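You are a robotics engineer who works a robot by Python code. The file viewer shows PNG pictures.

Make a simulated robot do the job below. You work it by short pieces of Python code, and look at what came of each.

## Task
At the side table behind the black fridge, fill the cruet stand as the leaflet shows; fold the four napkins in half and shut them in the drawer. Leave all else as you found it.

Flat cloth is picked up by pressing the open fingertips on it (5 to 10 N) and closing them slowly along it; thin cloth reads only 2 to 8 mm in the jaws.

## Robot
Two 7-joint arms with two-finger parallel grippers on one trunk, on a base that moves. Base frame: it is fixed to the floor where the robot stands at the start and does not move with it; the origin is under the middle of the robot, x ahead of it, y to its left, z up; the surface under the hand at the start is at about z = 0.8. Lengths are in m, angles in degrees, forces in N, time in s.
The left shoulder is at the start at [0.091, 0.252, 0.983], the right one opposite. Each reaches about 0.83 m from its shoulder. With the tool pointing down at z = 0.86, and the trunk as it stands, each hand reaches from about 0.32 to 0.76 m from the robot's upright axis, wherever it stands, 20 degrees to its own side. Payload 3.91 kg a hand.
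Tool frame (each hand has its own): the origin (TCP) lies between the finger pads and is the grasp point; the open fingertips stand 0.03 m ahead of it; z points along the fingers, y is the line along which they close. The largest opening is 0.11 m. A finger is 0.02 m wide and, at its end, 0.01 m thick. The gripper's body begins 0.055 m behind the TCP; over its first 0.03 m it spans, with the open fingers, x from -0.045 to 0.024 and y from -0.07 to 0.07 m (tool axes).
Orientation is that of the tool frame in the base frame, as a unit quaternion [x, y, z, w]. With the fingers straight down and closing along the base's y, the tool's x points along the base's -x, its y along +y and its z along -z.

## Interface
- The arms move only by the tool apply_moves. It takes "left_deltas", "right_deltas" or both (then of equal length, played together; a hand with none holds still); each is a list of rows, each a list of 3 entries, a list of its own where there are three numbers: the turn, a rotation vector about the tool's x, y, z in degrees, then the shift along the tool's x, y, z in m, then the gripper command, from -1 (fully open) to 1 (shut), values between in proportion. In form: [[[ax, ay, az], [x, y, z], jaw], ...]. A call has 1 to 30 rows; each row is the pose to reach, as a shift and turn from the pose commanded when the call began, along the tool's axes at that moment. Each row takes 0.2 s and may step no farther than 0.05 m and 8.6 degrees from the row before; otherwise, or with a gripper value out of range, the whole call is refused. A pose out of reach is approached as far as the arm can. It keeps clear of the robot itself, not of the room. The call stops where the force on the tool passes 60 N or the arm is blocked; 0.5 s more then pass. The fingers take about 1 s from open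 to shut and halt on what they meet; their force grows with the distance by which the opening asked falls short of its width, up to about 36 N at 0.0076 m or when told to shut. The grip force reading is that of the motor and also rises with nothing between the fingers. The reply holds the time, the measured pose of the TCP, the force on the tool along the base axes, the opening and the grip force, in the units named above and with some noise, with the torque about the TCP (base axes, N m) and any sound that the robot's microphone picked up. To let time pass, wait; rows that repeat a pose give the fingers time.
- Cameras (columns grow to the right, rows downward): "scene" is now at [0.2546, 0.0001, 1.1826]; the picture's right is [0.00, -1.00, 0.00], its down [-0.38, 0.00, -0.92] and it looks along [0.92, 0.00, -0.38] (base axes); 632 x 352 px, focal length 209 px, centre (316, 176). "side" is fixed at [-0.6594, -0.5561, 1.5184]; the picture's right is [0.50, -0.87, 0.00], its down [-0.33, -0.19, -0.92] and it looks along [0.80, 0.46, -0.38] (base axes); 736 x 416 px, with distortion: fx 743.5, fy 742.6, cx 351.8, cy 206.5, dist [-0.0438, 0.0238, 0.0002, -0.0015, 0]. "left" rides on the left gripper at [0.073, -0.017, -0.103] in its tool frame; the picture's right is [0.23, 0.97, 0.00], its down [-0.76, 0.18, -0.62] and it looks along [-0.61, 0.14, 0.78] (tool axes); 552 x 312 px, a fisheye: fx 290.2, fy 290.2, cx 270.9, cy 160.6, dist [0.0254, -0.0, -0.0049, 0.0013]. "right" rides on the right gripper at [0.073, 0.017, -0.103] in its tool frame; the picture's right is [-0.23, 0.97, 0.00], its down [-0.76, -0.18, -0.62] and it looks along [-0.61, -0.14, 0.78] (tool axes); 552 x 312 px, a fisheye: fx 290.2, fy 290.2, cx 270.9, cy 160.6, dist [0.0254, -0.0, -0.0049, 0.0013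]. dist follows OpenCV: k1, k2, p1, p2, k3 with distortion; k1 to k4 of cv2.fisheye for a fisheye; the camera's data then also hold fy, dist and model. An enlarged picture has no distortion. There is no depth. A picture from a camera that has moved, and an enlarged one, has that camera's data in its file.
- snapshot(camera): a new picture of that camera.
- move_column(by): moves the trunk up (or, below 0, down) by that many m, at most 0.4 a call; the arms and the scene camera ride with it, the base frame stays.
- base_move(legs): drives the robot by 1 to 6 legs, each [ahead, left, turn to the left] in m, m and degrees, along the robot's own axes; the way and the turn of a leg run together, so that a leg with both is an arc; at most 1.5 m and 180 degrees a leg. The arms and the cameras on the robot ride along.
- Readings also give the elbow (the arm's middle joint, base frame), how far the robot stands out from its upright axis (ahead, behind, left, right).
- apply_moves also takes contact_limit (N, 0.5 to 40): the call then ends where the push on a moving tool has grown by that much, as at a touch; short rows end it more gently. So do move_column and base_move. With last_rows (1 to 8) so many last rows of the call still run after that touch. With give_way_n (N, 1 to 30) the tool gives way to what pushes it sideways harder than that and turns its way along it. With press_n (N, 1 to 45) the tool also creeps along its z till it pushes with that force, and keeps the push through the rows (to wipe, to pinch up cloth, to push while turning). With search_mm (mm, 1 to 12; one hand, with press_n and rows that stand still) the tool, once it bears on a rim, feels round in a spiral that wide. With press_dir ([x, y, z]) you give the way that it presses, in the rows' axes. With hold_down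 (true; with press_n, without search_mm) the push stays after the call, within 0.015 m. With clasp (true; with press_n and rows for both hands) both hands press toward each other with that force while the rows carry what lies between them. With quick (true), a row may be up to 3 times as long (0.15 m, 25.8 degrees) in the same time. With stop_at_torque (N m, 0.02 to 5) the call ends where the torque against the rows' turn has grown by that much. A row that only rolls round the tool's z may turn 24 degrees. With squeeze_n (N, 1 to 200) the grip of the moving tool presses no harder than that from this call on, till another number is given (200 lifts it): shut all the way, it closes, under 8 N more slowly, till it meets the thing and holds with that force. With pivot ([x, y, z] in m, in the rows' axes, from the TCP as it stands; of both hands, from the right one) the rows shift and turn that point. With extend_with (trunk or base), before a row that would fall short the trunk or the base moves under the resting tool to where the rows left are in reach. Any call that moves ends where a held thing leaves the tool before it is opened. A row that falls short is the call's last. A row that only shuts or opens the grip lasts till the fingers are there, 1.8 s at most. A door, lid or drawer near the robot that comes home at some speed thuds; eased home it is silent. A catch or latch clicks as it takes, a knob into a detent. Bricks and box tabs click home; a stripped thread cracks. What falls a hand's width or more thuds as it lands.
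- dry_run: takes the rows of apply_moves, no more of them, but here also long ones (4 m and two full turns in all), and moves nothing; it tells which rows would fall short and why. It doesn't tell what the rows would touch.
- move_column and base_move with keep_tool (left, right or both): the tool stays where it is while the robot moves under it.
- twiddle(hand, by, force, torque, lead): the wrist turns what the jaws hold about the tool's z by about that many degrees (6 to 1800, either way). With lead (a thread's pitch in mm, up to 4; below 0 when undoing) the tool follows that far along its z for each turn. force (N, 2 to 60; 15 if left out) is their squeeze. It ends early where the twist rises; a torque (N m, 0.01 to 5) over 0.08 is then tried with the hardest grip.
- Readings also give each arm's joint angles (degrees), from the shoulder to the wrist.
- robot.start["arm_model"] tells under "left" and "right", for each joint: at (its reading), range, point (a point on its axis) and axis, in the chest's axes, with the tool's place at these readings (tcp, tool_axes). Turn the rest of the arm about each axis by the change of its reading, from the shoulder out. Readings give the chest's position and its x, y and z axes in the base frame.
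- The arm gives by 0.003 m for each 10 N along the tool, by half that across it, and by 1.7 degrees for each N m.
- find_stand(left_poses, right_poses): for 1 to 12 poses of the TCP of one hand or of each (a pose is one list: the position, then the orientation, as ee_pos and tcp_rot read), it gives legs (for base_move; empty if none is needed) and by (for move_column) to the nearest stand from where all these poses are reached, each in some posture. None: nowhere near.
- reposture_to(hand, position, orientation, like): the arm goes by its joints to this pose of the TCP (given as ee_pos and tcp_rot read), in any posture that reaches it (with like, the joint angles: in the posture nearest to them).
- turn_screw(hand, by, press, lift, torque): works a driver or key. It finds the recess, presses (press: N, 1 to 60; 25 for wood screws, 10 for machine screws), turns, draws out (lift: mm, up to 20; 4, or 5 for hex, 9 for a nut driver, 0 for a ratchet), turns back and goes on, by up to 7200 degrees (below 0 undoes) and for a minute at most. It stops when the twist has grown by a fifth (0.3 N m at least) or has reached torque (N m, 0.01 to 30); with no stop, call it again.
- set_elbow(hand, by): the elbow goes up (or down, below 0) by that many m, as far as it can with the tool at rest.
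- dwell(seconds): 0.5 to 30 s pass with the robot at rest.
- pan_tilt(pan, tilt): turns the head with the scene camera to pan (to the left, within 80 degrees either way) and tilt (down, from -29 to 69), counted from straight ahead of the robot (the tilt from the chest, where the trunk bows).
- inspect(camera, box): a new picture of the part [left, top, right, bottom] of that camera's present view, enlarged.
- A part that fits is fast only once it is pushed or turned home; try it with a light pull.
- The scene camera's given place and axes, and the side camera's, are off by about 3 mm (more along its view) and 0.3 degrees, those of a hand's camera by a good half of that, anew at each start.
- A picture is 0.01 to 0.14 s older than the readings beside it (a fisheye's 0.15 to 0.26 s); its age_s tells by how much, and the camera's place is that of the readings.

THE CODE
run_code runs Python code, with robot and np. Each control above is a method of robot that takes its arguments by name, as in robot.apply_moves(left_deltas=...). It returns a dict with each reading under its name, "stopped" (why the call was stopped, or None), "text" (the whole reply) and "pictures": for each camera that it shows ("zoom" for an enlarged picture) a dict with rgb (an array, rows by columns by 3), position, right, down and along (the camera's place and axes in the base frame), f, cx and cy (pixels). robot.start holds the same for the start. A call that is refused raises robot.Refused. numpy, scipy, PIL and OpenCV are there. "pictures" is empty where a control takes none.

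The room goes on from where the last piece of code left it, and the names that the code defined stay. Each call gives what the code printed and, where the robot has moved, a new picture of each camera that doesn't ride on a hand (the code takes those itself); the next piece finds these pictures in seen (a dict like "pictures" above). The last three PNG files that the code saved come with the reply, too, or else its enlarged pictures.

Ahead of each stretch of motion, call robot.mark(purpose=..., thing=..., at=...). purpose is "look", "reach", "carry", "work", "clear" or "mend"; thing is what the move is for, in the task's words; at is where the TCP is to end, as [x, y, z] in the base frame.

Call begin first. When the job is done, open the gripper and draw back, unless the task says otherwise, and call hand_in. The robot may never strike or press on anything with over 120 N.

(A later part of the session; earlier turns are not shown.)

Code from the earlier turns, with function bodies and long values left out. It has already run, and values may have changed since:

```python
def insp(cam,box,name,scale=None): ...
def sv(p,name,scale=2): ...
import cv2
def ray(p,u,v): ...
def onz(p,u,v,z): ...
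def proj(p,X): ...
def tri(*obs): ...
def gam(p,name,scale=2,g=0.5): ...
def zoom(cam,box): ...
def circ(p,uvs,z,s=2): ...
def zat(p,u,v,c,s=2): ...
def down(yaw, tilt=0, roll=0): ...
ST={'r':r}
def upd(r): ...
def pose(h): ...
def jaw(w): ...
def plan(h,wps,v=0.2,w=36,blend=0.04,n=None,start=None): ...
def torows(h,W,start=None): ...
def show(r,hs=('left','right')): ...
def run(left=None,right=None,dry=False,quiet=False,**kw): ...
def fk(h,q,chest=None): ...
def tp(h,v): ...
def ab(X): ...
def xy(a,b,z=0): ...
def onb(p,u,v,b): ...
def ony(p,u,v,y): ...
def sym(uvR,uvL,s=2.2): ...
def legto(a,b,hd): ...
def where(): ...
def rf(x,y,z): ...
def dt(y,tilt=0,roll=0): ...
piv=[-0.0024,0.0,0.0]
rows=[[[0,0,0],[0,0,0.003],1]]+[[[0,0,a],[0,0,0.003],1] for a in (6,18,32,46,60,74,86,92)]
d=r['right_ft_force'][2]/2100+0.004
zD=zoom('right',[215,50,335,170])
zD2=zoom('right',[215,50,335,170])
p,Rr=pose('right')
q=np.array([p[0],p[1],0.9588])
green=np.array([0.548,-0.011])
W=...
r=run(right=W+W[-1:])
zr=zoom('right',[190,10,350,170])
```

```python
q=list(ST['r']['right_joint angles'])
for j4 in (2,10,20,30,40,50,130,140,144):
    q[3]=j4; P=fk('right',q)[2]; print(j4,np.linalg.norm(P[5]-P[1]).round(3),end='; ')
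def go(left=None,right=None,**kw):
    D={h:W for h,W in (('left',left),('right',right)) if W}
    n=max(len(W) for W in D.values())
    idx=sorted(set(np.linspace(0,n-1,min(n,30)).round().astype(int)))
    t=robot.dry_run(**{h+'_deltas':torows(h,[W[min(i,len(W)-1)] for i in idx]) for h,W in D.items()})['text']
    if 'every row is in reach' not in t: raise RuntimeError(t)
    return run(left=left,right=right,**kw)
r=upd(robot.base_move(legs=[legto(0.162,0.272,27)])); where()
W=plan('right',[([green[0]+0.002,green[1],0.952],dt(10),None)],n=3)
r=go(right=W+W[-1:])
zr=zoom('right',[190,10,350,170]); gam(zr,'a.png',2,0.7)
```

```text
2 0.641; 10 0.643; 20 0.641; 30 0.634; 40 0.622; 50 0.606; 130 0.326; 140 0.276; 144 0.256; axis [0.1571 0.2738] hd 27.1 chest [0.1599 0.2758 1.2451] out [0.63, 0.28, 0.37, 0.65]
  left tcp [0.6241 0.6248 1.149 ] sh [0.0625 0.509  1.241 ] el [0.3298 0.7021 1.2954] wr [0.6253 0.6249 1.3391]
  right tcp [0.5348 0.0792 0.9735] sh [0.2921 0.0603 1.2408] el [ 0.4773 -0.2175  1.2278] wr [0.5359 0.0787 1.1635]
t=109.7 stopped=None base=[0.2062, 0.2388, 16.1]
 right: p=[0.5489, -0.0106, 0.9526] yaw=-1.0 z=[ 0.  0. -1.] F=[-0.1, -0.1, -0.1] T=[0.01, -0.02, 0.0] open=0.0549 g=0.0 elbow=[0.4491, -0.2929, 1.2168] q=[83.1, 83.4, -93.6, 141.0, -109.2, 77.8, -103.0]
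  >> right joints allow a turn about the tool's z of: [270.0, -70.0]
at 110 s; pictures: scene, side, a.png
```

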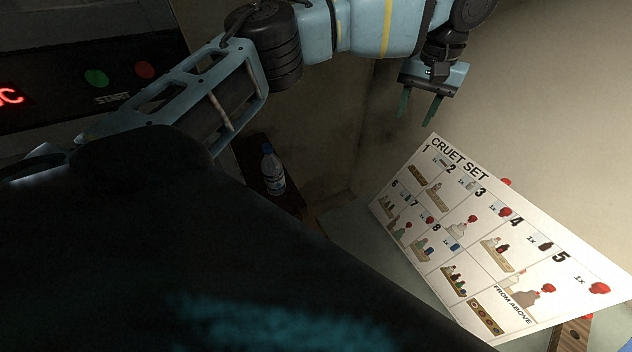

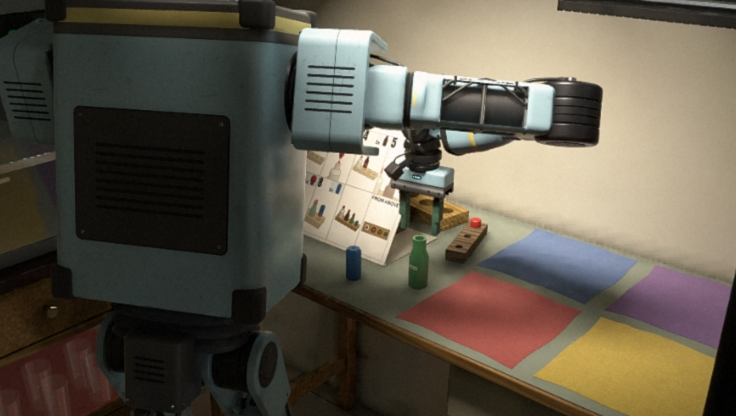

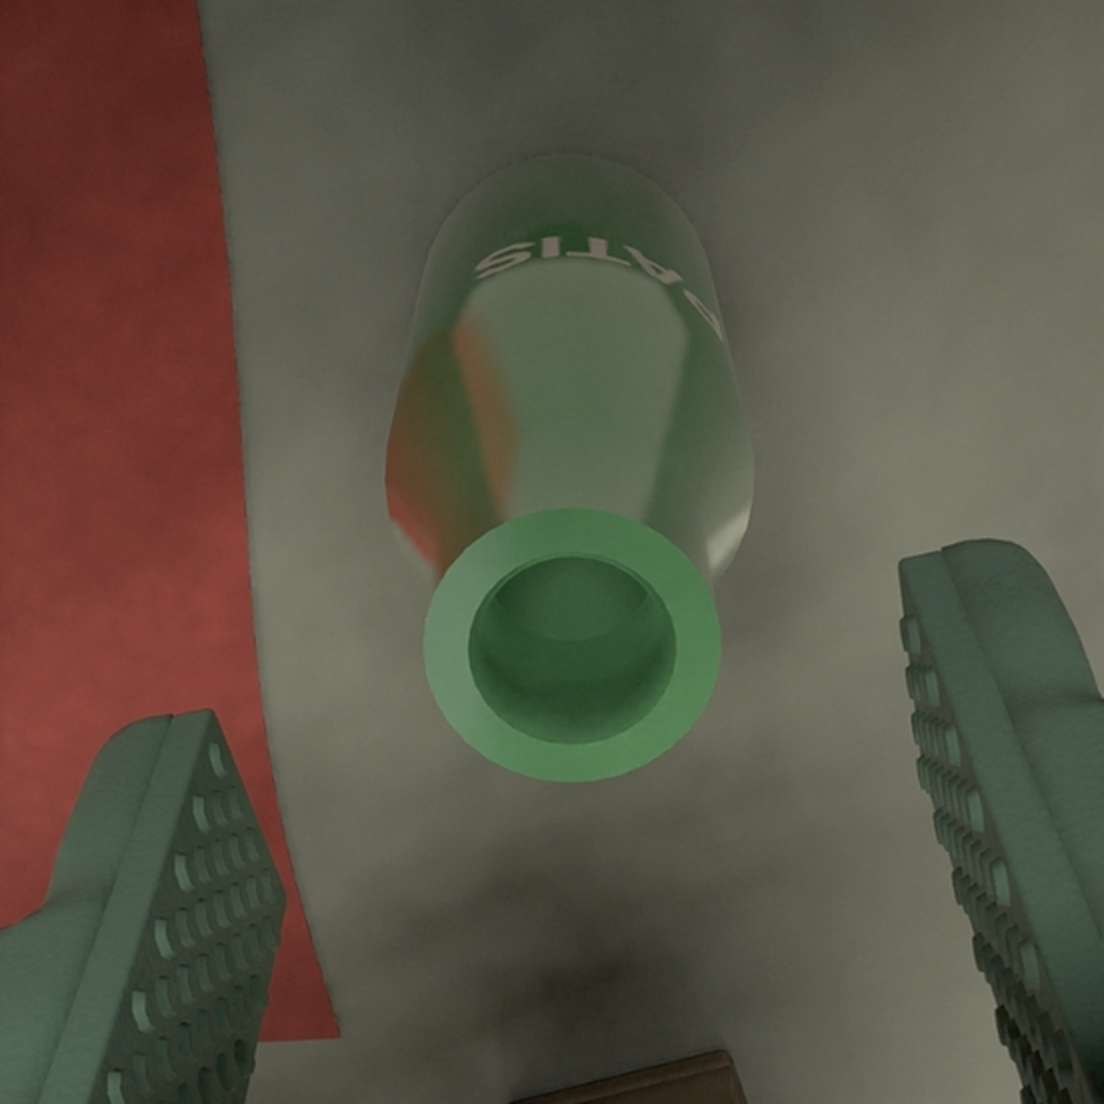

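```python
for z in (0.902,0.905,0.908): print(z,circ(zr,[(424,645),(468,548),(572,507),(676,545),(721,645),(676,743),(572,782),(468,743)],z))
print(circ(zr,[(432,245),(470,190),(520,160),(570,152),(630,168),(680,210),(703,250)],0.8))
t=circ(zr,[(424,645),(468,548),(572,507),(676,545),(721,645),(676,743),(572,782),(468,743)],0.9045)[0]+[0.0004,0]
W=plan('right',[([t[0],t[1],0.935],dt(10),jaw(0.048)),([t[0],t[1],0.916],dt(10),jaw(0.041))],v=0.09,blend=0.01)
W+=[(W[-1][0],W[-1][1],1.0)]
r=go(right=W); zgrip=pose('right')[0][2]
H3=np.array([0.8855,0.1262])
robot.mark(purpose="carry",thing="green bottle",at=[H3[0],H3[1],0.928])
p,Rr=pose('right')
W=plan('right',[(p+[0.003,0,0.035],None,None),(xy(0.63,0.075,1.0),dt(8),None),(xy(0.79,0.10,1.0),dt(12),None),([H3[0],H3[1],0.995],dt(16),None),([H3[0],H3[1],0.967],dt(16),None)],v=0.17,blend=0.025)
r=go(right=W+W[-1:]); where()
zz=zoom('right',[205,0,345,100]); gam(zz,'a.png',2,0.6)
```

```text
0.902 (array([ 0.5497, -0.0105]), np.float64(0.014), 0.0001)
0.905 (array([ 0.5483, -0.0102]), np.float64(0.0137), 0.0001)
0.908 (array([ 0.5468, -0.0099]), np.float64(0.0135), 0.0001)
(array([ 0.5486, -0.0105]), np.float64(0.0202), 0.0001)
t=111.4 stopped=None base=[0.2062, 0.2388, 16.1]
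 right: p=[0.5491, -0.0105, 0.9159] yaw=-1.1 z=[-0.    -0.002 -1.   ] F=[0.0, -0.3, -0.3] T=[0.03, -0.02, -0.01] open=0.0249 g=36.2 elbow=[0.4568, -0.2878, 1.206] q=[78.5, 81.1, -96.2, 138.0, -115.2, 73.6, -102.0]
  >> right joints allow a turn about the tool's z of: [270.0, -70.0]
t=116.1 stopped=None base=[0.2062, 0.2388, 16.1]
 right: p=[0.885, 0.1272, 0.9692] yaw=4.9 z=[ 0.002 -0.002 -1.   ] F=[-0.3, -0.3, -1.4] T=[0.04, -0.03, -0.01] open=0.0246 g=36.3 elbow=[0.6251, -0.037, 1.1941] q=[93.2, 28.0, -86.8, 49.8, -95.5, 84.0, -147.1]
  >> right joints allow a turn about the tool's z of: [320.0, -20.0]
axis [0.1568 0.2738] hd 27.1 chest [0.1587 0.2759 1.245 ] out [0.67, 0.28, 0.37, 0.45]
  left tcp [0.6227 0.6247 1.1499] sh [0.0613 0.5092 1.2408] el [0.3285 0.7022 1.2957] wr [0.6237 0.6245 1.3401]
  right tcp [0.8445 0.2937 0.9692] sh [0.2908 0.0605 1.2408] el [0.6209 0.0836 1.1938] wr [0.8439 0.2943 1.159 ]
at 116 s; pictures: scene, side, a.png
```

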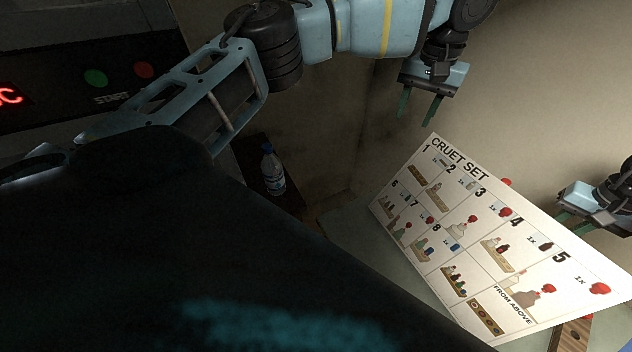

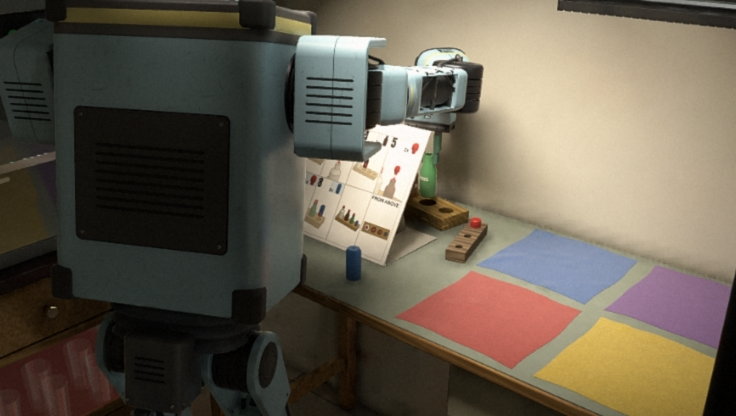

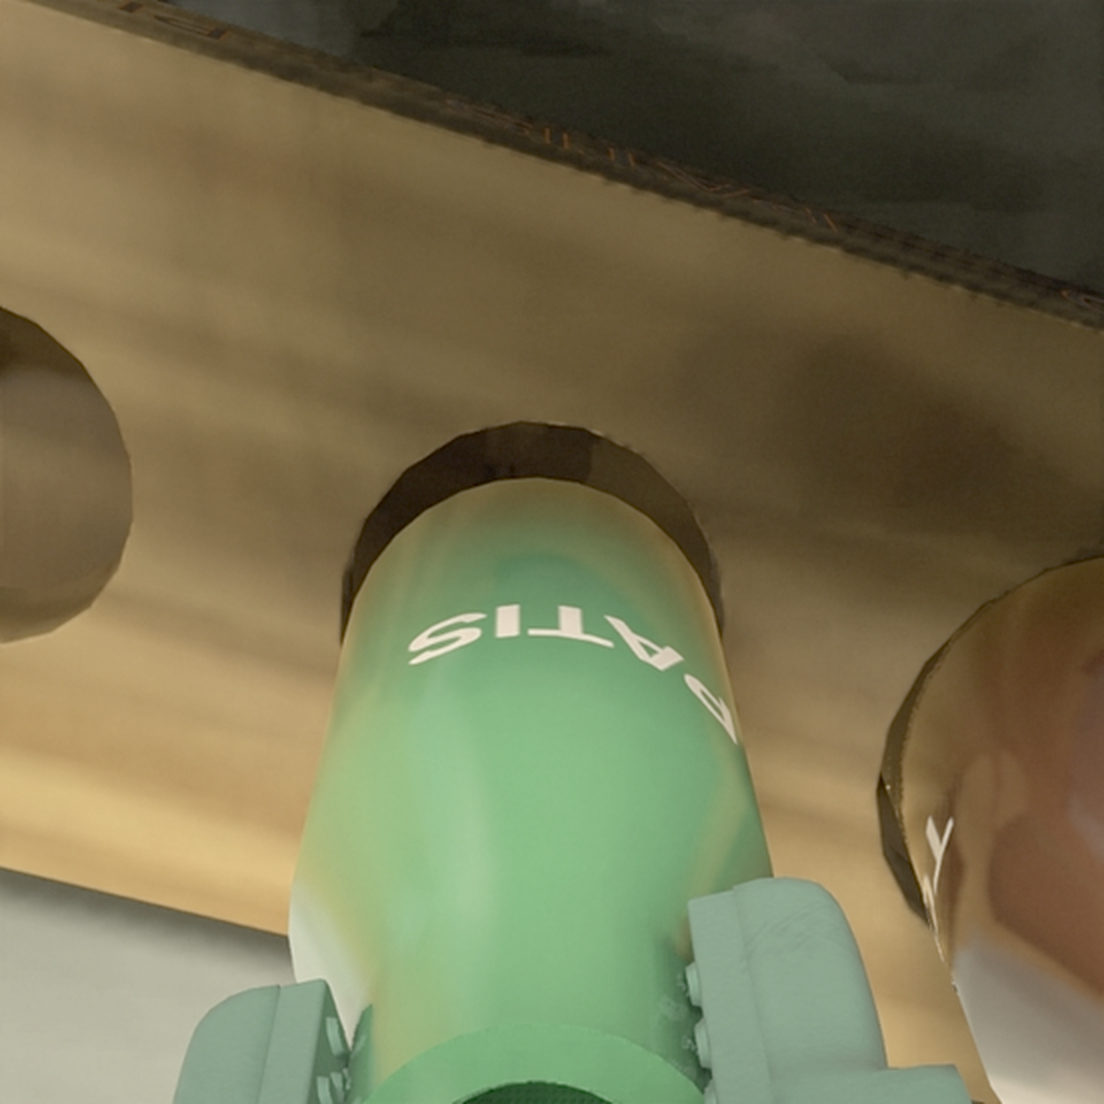

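```python
p,Rr=pose('right')
hc=circ(zz,[(342,585),(362,522),(402,472),(455,436),(520,420),(590,428),(645,460),(690,505),(717,565),(724,625)],0.8302)
bc=circ(zz,[(352,603),(390,540),(440,500),(500,479),(545,478),(600,490),(660,527),(700,575)],p[2]-0.1165)
print(hc,bc,p)
tgt=p[:2]+hc[0]-bc[0]+(tp('right',[0,0,0.1165])-p)[:2]; print(tgt)
assert np.linalg.norm(tgt-p[:2])<0.004
W=plan('right',[([tgt[0],tgt[1],0.958],dt(16),None),([tgt[0],tgt[1],0.921],None,None)],n=8,blend=0.003)
r=run(right=W,contact_limit=4); where()
zz=zoom('right',[130,0,370,200]); gam(zz,'a.png',1.5,0.6)
```

```text
(array([0.8872, 0.1274]), np.float64(0.0226), 0.0002) (array([0.8857, 0.1275]), np.float64(0.0208), 0.0001) [0.885  0.1272 0.9692]
[0.8868 0.1268]
t=118.7 stopped=stopped in row 8 (right hand): the force on the tool changed by as much as was asked; the commanded pose now lies on the row's line, as far along as the tool got base=[0.2063, 0.2388, 16.1]
 right: p=[0.8872, 0.1269, 0.9284] yaw=4.9 z=[ 0.  0. -1.] F=[-0.1, -0.1, 0.0] T=[0.05, -0.05, 0.0] open=0.0246 g=35.9 elbow=[0.6238, -0.024, 1.1741] q=[89.8, 25.7, -87.2, 44.7, -96.1, 80.1, -149.6]
  >> right joints allow a turn about the tool's z of: [320.0, -20.0]
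  >> stopped in row 8 (right hand): the force on the tool changed by as much as was asked; the commanded pose now lies on the row's line, as far along as the tool got
axis [0.1569 0.2738] hd 27.1 chest [0.1587 0.2759 1.2449] out [0.67, 0.28, 0.37, 0.43]
  left tcp [0.6226 0.6247 1.1497] sh [0.0613 0.5092 1.2406] el [0.3285 0.7022 1.2955] wr [0.6237 0.6245 1.3398]
  right tcp [0.8467 0.2939 0.9284] sh [0.2908 0.0605 1.2406] el [0.6165 0.0953 1.1744] wr [0.8467 0.2935 1.1188]
at 119 s; pictures: scene, side, a.png
```

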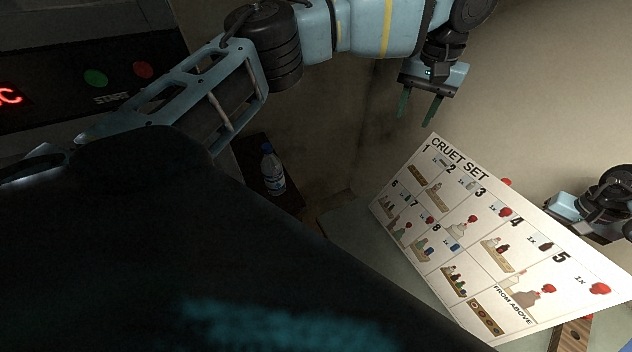

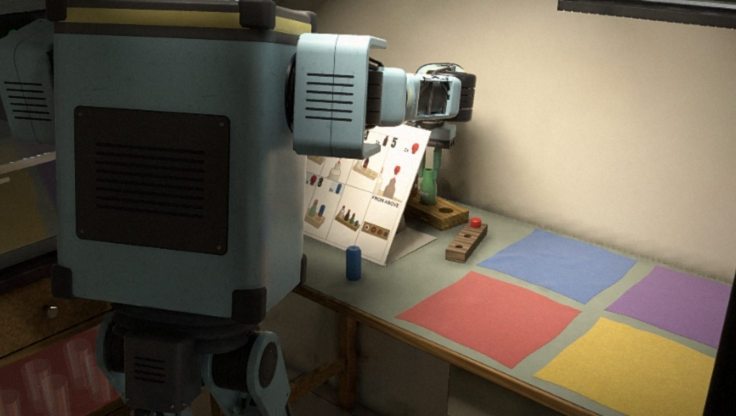

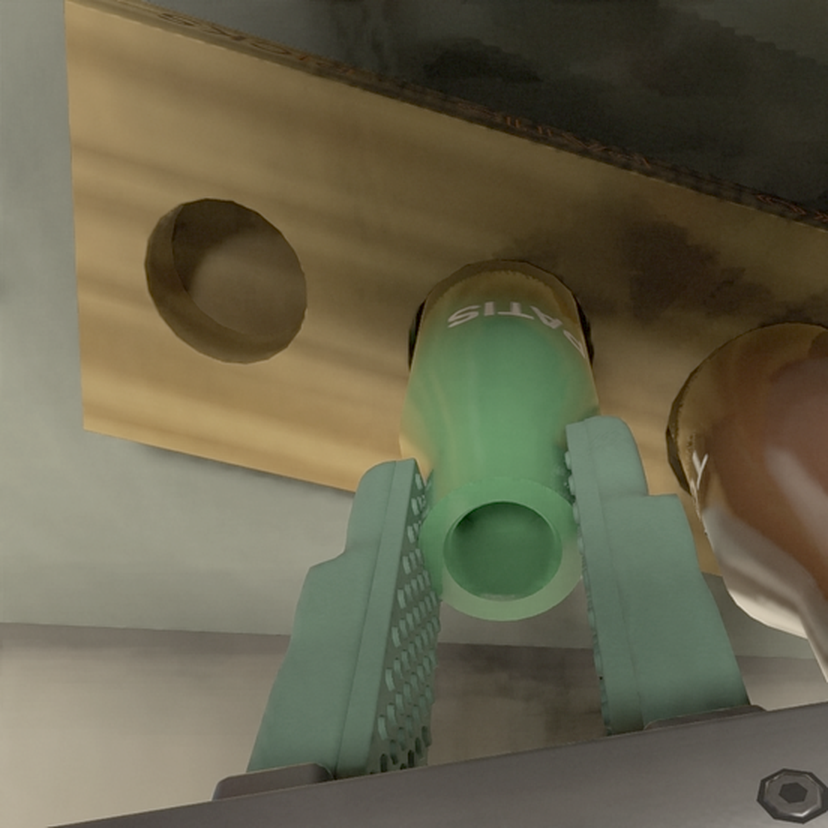

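```python
p,Rr=pose('right'); PG=p.copy()
h4=circ(zz,[(145,260),(205,198),(308,295),(245,364)],0.8302,1.5); print('hole4',h4)
robot.mark(purpose="clear",thing="green bottle",at=list(p+[0,0,0.045]))
r=run(right=[(p,Rr,jaw(0.04))],quiet=True)
s3=np.array([0.8285,-0.023])
robot.mark(purpose="reach",thing="third stopper",at=[s3[0],s3[1],0.858])
W=plan('right',[(p+[0,0,0.052],None,None),(xy(0.825,0.17,0.96),dt(14),jaw(0.05)),([s3[0],s3[1],0.895],dt(14),None)],v=0.16,blend=0.022)
r=go(right=W+W[-1:])
zr=zoom('right',[190,20,350,180]); gam(zr,'a.png',2,0.7)
```

```text
hole4 (array([0.8613, 0.0673]), np.float64(0.0184), 0.0)
t=121.8 stopped=None base=[0.2062, 0.2388, 16.1]
 right: p=[0.8275, -0.0228, 0.8941] yaw=2.9 z=[ 0.008  0.004 -1.   ] F=[-0.3, -0.2, -0.3] T=[0.03, -0.03, -0.01] open=0.0496 g=0.0 elbow=[0.5712, -0.174, 1.1692] q=[83.3, 52.8, -87.3, 72.3, -97.3, 74.3, -146.7]
  >> right joints allow a turn about the tool's z of: [320.0, -20.0]
at 122 s; pictures: scene, side, a.png
```

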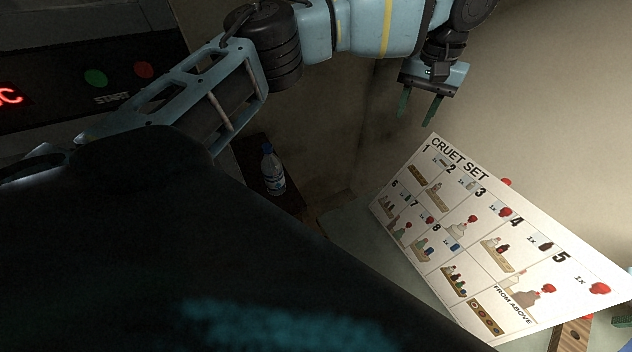

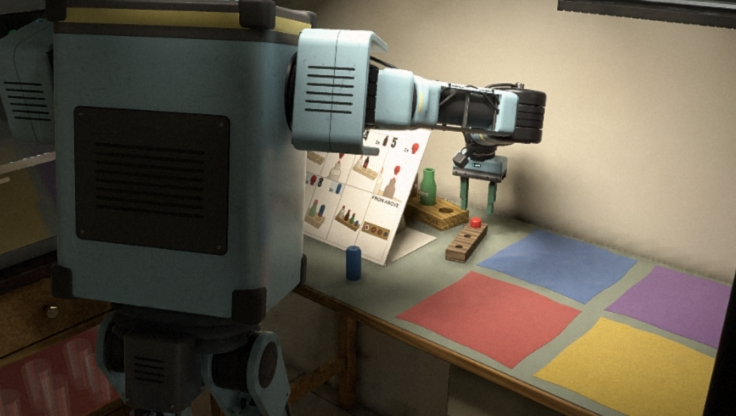

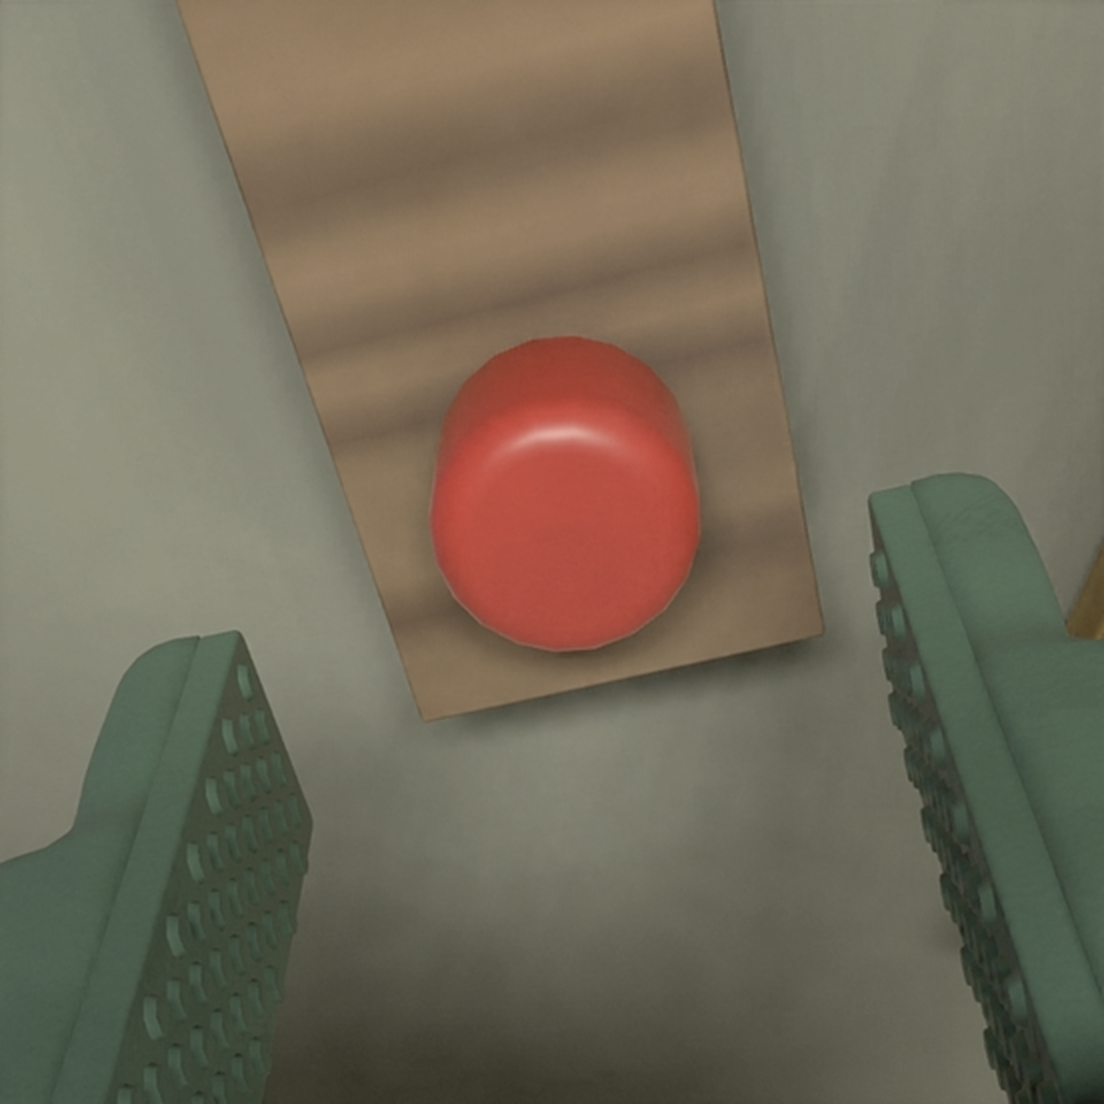

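```python
def settle(t=0.5):
    return upd(robot.dwell(seconds=t))
r=settle(); show(r,['right'])
zr=zoom('right',[190,20,350,180])
def redblob(p):
    a=p['rgb'].astype(int); m=((a[...,0]>1.9*a[...,1])&(a[...,0]>1.9*a[...,2])&(a[...,0]>40)).astype(np.uint8)
    n,l,s,c=cv2.connectedComponentsWithStats(m); i=1+np.argmax(s[1:,4])
    return cv2.findContours((l==i).astype(np.uint8),cv2.RETR_EXTERNAL,cv2.CHAIN_APPROX_NONE)[0][0][:,0].astype(float)
ct=redblob(zr); y0,y1=ct[:,1].min(),ct[:,1].max()
c1=circ(zr,ct[ct[:,1]<y0+0.2*(y1-y0)][::3],0.8245,1); c2=circ(zr,ct[ct[:,1]>y0+0.62*(y1-y0)][::3],0.84,1); print(c1,c2)
```

```text
t=122.3 stopped=None base=[0.2062, 0.2388, 16.1]
 right: p=[0.8276, -0.0226, 0.8945] yaw=2.9 z=[ 0.006  0.004 -1.   ] F=[-0.3, -0.1, -0.3] T=[0.02, -0.03, -0.01] open=0.0496 g=0.1 elbow=[0.5712, -0.174, 1.1692] q=[83.4, 52.8, -87.3, 72.3, -97.3, 74.4, -146.6]
  >> left_mean force: [-0.68, -0.2, 0.39]
  >> right_mean force: [-0.26, -0.18, -0.18]
(array([ 0.8253, -0.0224]), np.float64(0.0125), 0.0001) (array([ 0.8254, -0.0224]), np.float64(0.0124), 0.0001)
at 122 s; pictures: scene, side, 203_zoom.png
```

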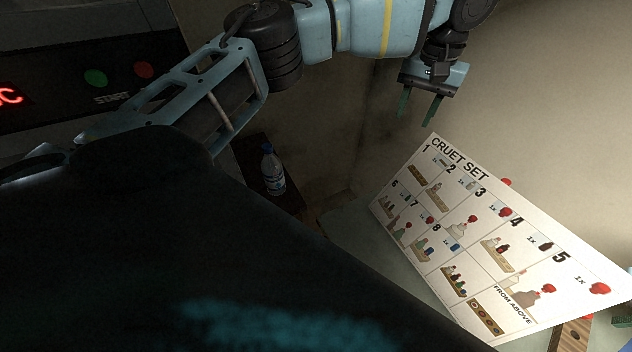

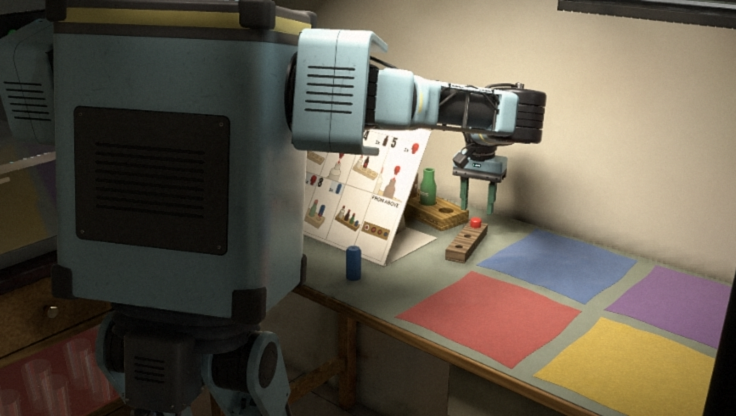

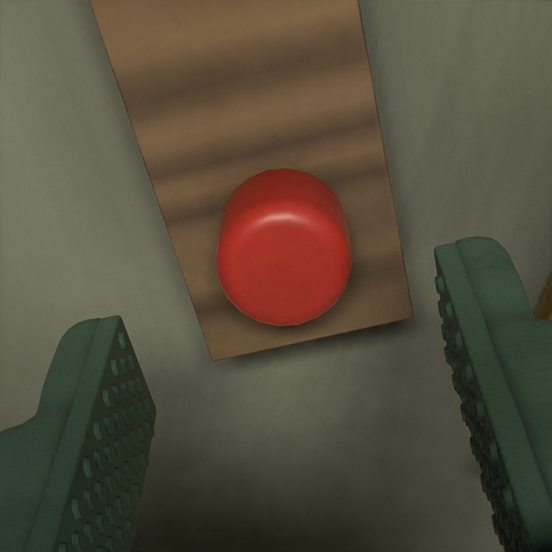

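```python
p,Rr=pose('right')
t=np.array([0.8262,-0.0225])
W=plan('right',[([t[0],t[1],0.875],dt(14),jaw(0.044)),([t[0],t[1],0.8583],dt(14),jaw(0.038))],v=0.09,blend=0.01)
W+=[(W[-1][0],W[-1][1],1.0)]
r=go(right=W)
robot.mark(purpose="carry",thing="third stopper",at=[PG[0],PG[1],0.951])
p,Rr=pose('right')
W=plan('right',[(p+[0,0,0.07],None,None),(xy(0.83,0.21,0.99),dt(16),None),([PG[0],PG[1],0.989],dt(16),None)],v=0.16,blend=0.03)
r=go(right=W); r=settle(); where()
zB=zoom('right',[215,35,335,155]); gam(zB,'b.png',2,0.8)
```

```text
t=124.1 stopped=None base=[0.2062, 0.2388, 16.1]
 right: p=[0.8262, -0.0224, 0.8584] yaw=2.9 z=[-0.008 -0.004 -1.   ] F=[-0.1, -0.3, 0.0] T=[0.03, -0.02, 0.0] open=0.0232 g=35.8 elbow=[0.5741, -0.1621, 1.1529] q=[80.2, 50.1, -87.9, 67.7, -97.6, 71.4, -148.3]
  >> right joints allow a turn about the tool's z of: [320.0, -20.0]
t=126.8 stopped=None base=[0.2062, 0.2388, 16.1]
 right: p=[0.8872, 0.1266, 0.9898] yaw=5.3 z=[ 0.002  0.    -1.   ] F=[-0.1, 0.0, -0.4] T=[0.0, -0.01, -0.01] open=0.023 g=36.1 elbow=[0.626, -0.037, 1.2] q=[94.2, 28.2, -84.4, 50.0, -96.6, 86.7, -147.6]
  >> right joints allow a turn about the tool's z of: [320.0, -20.0]
axis [0.1568 0.2738] hd 27.1 chest [0.1587 0.2759 1.245 ] out [0.67, 0.28, 0.37, 0.45]
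  left tcp [0.6226 0.6247 1.1498] sh [0.0613 0.5092 1.2408] el [0.3285 0.7022 1.2957] wr [0.6237 0.6245 1.3401]
  right tcp [0.8466 0.2935 0.9898] sh [0.2908 0.0605 1.2408] el [0.6219 0.0827 1.2005] wr [0.8464 0.2936 1.1798]
at 127 s; pictures: scene, side, b.png
```

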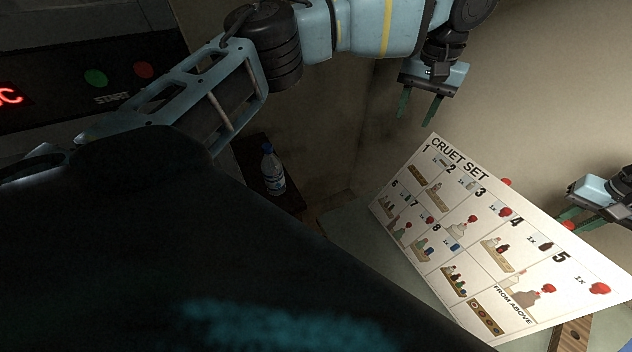

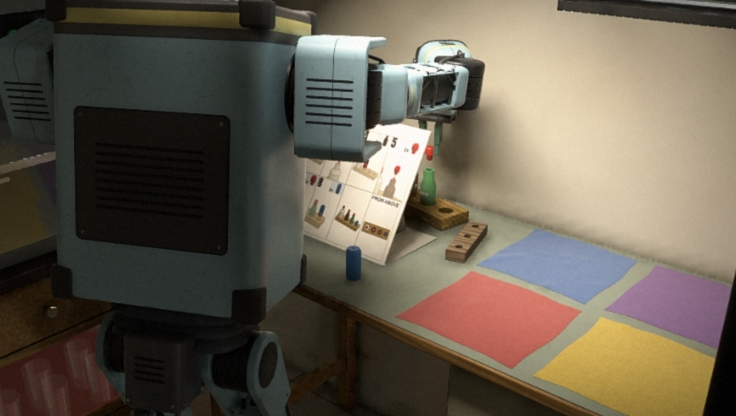

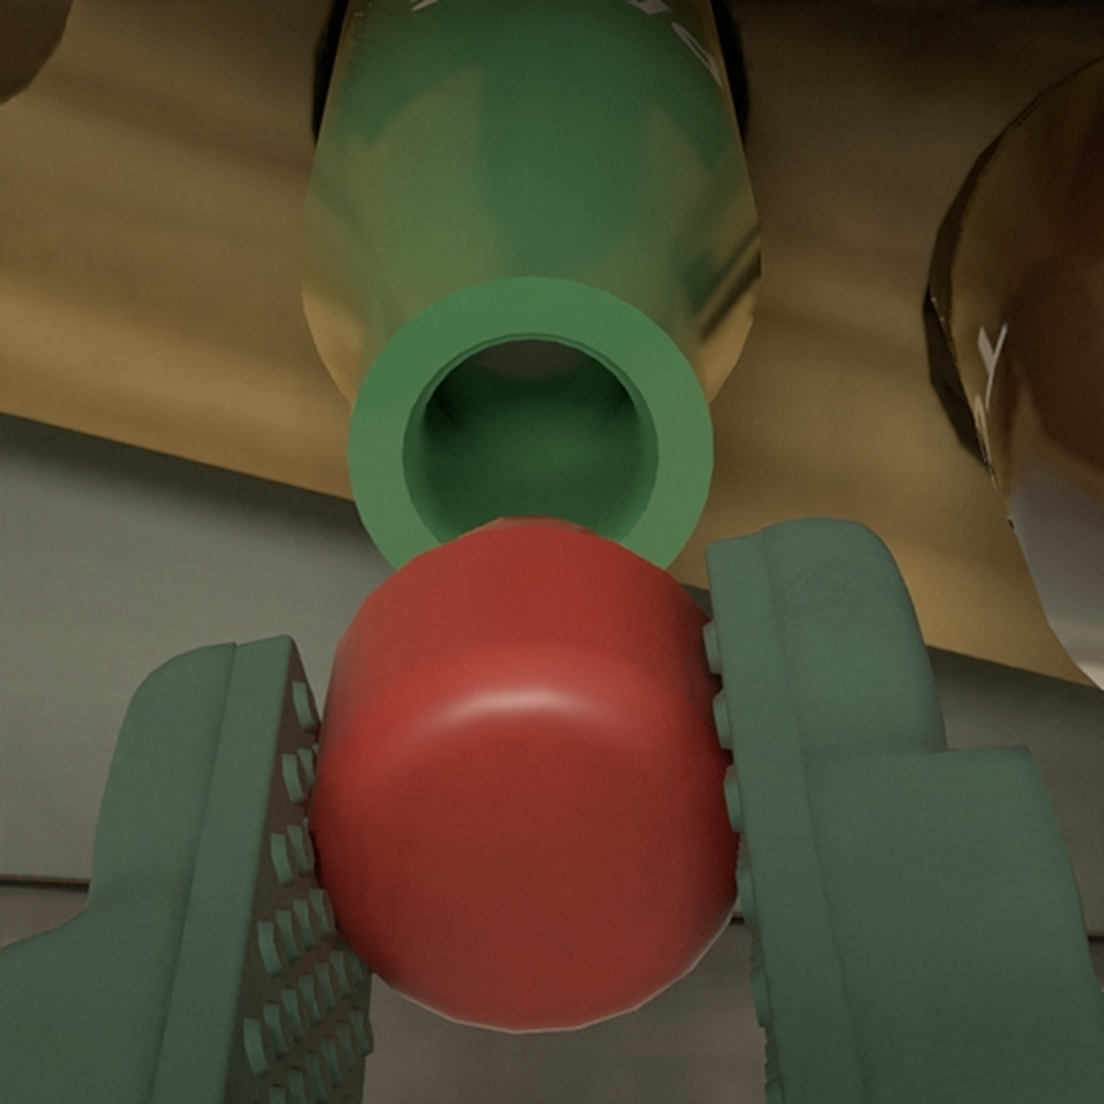

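```python
p,Rr=pose('right')
m1=circ(zB,[(349,450),(385,345),(450,295),(535,276),(620,297),(685,355),(714,445),(690,535),(378,545)],0.917)
m2=circ(zB,[(402,455),(438,372),(530,333),(622,368),(658,450),(635,520)],0.917)
h1=circ(zB,[(335,660),(365,602),(425,553),(600,535),(670,575)],p[2]-0.034)
h2=circ(zB,[(311,815),(345,945),(440,1016),(530,1033),(650,995),(735,905)],p[2]-0.0185)
print(m1,m2,h1,h2,p)
t=p[:2]+(m1[0]+m2[0])/2-(h1[0]+h2[0])/2; print(t)
assert np.linalg.norm(t-p[:2])<0.003
robot.mark(purpose="work",thing="third stopper into the green bottle",at=[t[0],t[1],0.951])
r=run(right=plan('right',[([t[0],t[1],0.978],Rr,None),([t[0],t[1],0.9535],Rr,None)],n=9,blend=0.001),contact_limit=4)
zD=zoom('right',[215,50,335,170]); gam(zD,'b.png',1.5,0.8)
```

```text
(array([0.8863, 0.1272]), np.float64(0.0137), 0.0001) (array([0.8863, 0.1271]), np.float64(0.0095), 0.0001) (array([0.8868, 0.1268]), np.float64(0.0127), 0.0001) (array([0.8873, 0.1265]), np.float64(0.0127), 0.0002) [0.8871 0.1266 0.9898]
[0.8864 0.1271]
t=129.5 stopped=stopped in row 8 (right hand): the force on the tool changed by as much as was asked; the commanded pose now lies on the row's line, as far along as the tool got base=[0.2063, 0.2388, 16.1]
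 right: p=[0.8868, 0.1268, 0.9599] yaw=5.2 z=[ 0.  0. -1.] F=[-0.5, -0.1, -1.2] T=[-0.01, -0.06, -0.01] open=0.023 g=35.8 elbow=[0.6248, -0.033, 1.1859] q=[91.7, 27.3, -84.8, 48.1, -97.3, 83.9, -148.3]
  >> right joints allow a turn about the tool's z of: [320.0, -20.0]
  >> stopped in row 8 (right hand): the force on the tool changed by as much as was asked; the commanded pose now lies on the row's line, as far along as the tool got
at 130 s; pictures: scene, side, b.png
```

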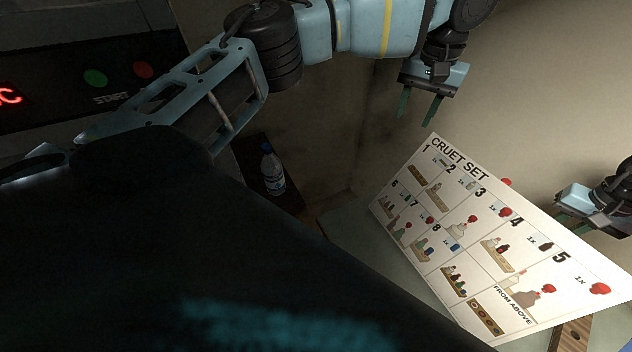

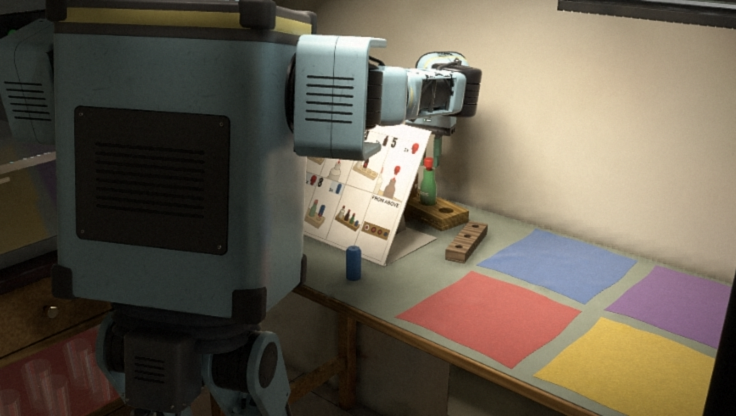

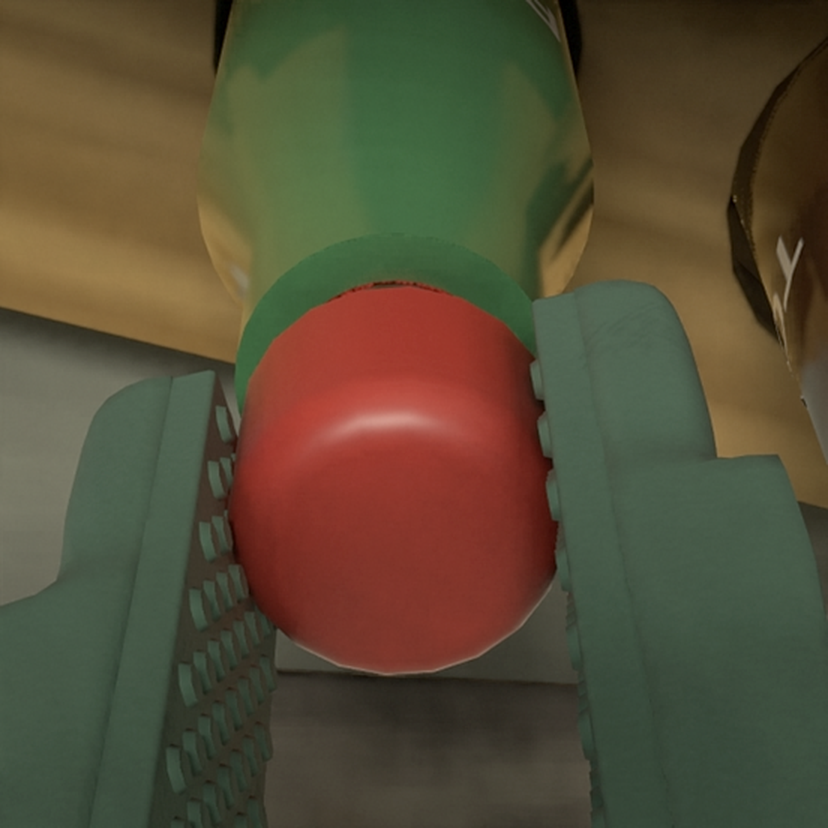

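```python
r=upd(robot.apply_moves(right_deltas=[[[0,0,0],[0,0,0],1]]*9,press_n=32)); show(r,['right'])
zD=zoom('right',[215,50,335,170]); gam(zD,'a.png',1.5,0.8); zseat=r['right_ee_pos'][2]
d=r['right_ft_force'][2]/1900+0.004
r=upd(robot.apply_moves(right_deltas=[[[0,0,0],[0,0,-d*k],1] for k in (0.35,0.65,0.85,0.96,1.0,1.0)])); show(r,['right'])
zD=zoom('right',[215,50,335,170]); gam(zD,'b.png',1.5,0.8)
zs3=zoom('side',[400,145,470,215]); gam(zs3,'c.png',1.5,0.8)
```

```text
t=131.5 stopped=None base=[0.2062, 0.2388, 16.1]
 right: p=[0.8872, 0.128, 0.9489] yaw=5.0 z=[ 0.014  0.005 -1.   ] F=[-1.1, -2.3, 31.3] T=[-0.08, 0.08, 0.0] open=0.0232 g=35.5 elbow=[0.624, -0.028, 1.1801] q=[90.5, 26.4, -84.8, 46.2, -97.7, 82.0, -149.0]
  >> left_mean force: [-0.74, -0.15, 0.21]
  >> right_mean force: [-0.94, -1.5, 20.2]
  >> right joints allow a turn about the tool's z of: [320.0, -20.0]
t=133.6 stopped=None base=[0.2062, 0.2388, 16.1]
 right: p=[0.8861, 0.1263, 0.9507] yaw=5.2 z=[ 0.006  0.002 -1.   ] F=[-0.3, -0.1, -1.5] T=[0.02, -0.04, 0.0] open=0.0232 g=36.1 elbow=[0.6241, -0.0339, 1.1818] q=[90.8, 27.4, -84.9, 48.4, -97.6, 82.7, -148.1]
  >> right joints allow a turn about the tool's z of: [320.0, -20.0]
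at 134 s; pictures: scene, side, a.png, b.png, c.png
```

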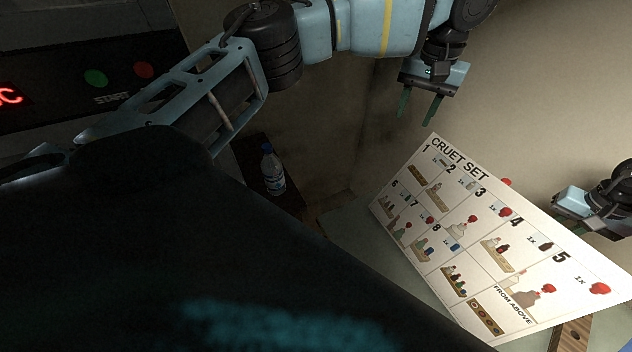

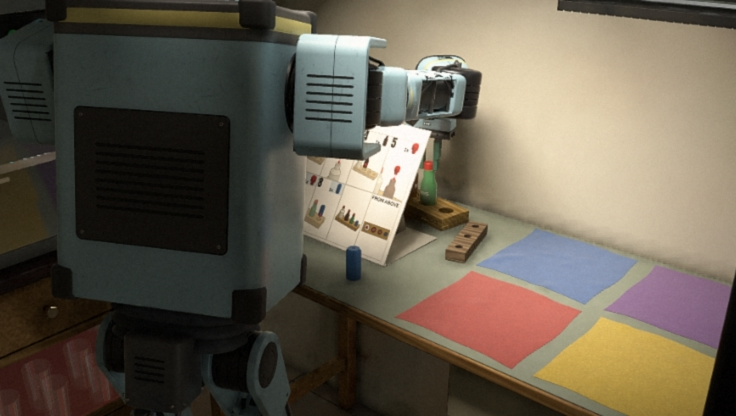

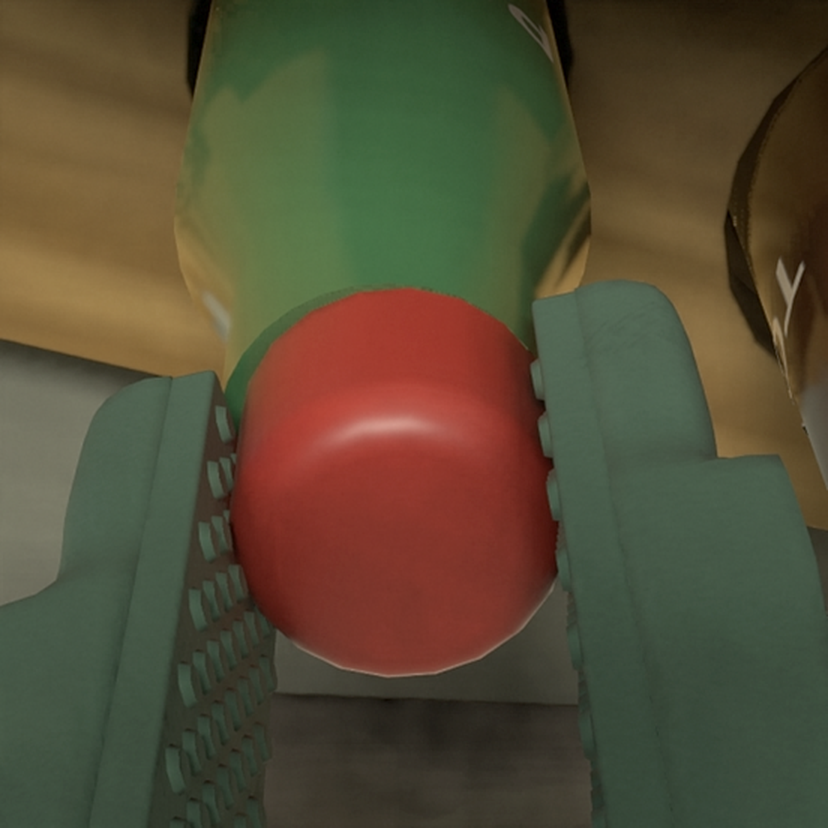

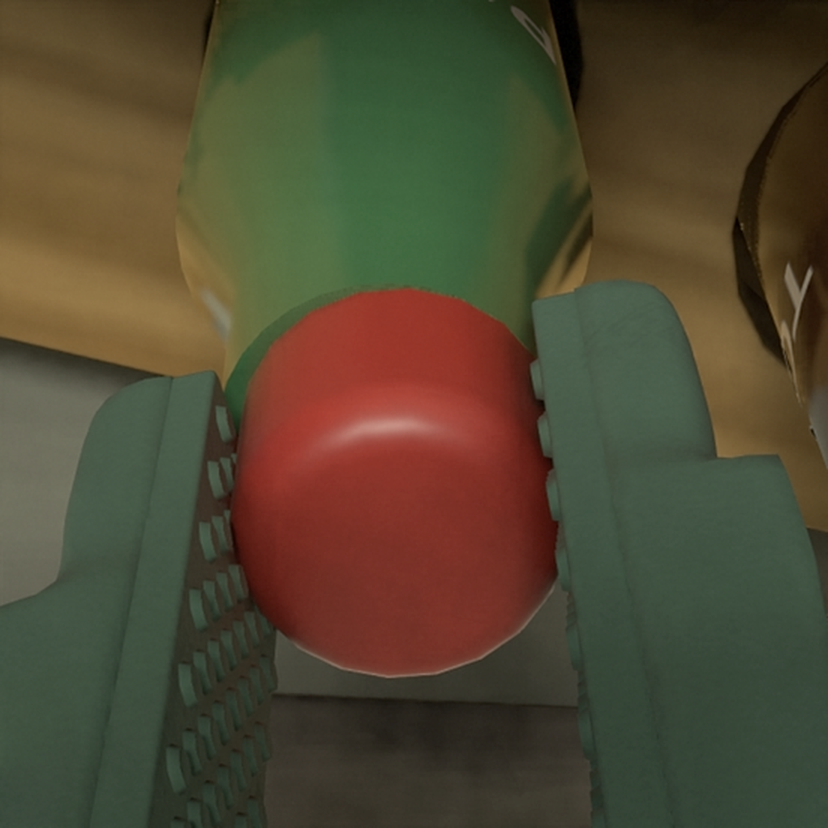

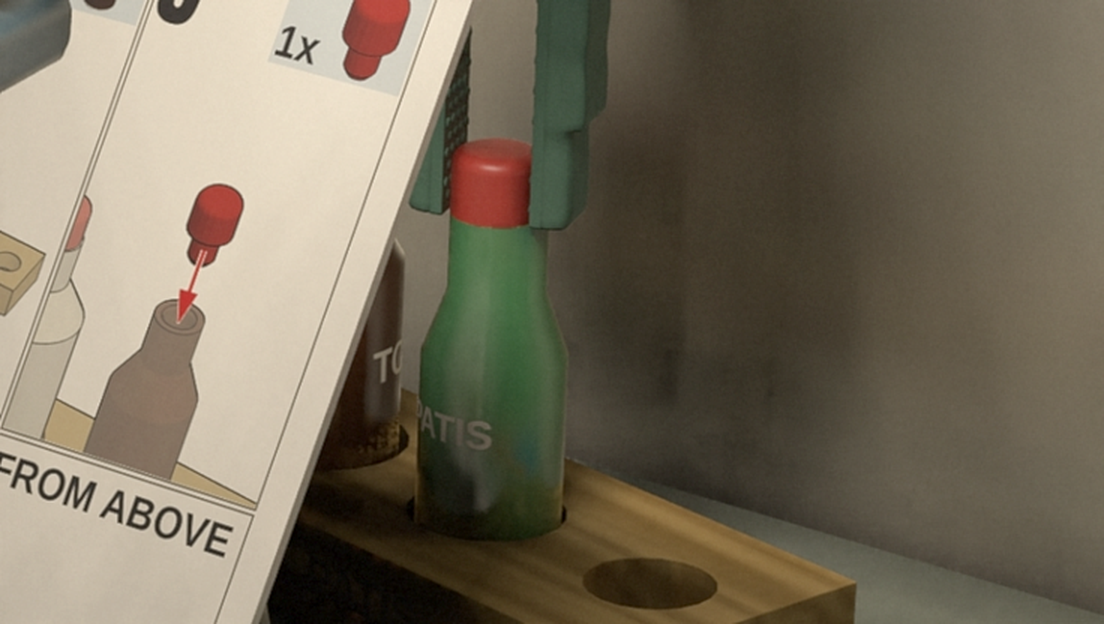

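```python
p,Rr=pose('right')
robot.mark(purpose="clear",thing="third stopper",at=list(p+[0,0,0.05]))
q=np.array([p[0],p[1],0.9487])
r=run(right=[(q,Rr,1.0),(q,Rr,jaw(0.043))],quiet=True)
blue=np.array([0.509,0.118])
robot.mark(purpose="reach",thing="blue pick holder",at=[blue[0],blue[1],0.88])
W=plan('right',[(q+[0,0,0.05],None,None),(xy(0.77,0.08,0.99),dt(5),jaw(0.058)),(xy(0.585,0.075,0.96),dt(5),None),([blue[0],blue[1],0.922],dt(5),None)],v=0.19,blend=0.03)
r=go(right=W); r=settle(); where()
zr=zoom('right',[190,10,350,170]); gam(zr,'a.png',2,0.7)
```

```text
t=139.1 stopped=None base=[0.2062, 0.2388, 16.1]
 right: p=[0.5098, 0.1181, 0.9243] yaw=-6.0 z=[-0.006  0.004 -1.   ] F=[-0.4, -0.2, -0.2] T=[0.02, -0.05, 0.0] open=0.058 g=0.1 elbow=[0.5549, -0.187, 1.145] q=[76.5, 54.7, -92.6, 140.6, -117.5, 86.5, -70.9]
  >> right joints allow a turn about the tool's z of: [260.0, -110.0]
axis [0.1568 0.2738] hd 27.1 chest [0.1587 0.2757 1.2451] out [0.63, 0.28, 0.37, 0.57]
  left tcp [0.6228 0.6249 1.1497] sh [0.0613 0.509  1.2409] el [0.3286 0.7021 1.2954] wr [0.6239 0.6244 1.3395]
  right tcp [0.478  0.2132 0.9243] sh [0.2909 0.0603 1.2409] el [ 0.58   -0.0774  1.1454] wr [0.4791 0.2126 1.1141]
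at 140 s; pictures: scene, side, a.png
```

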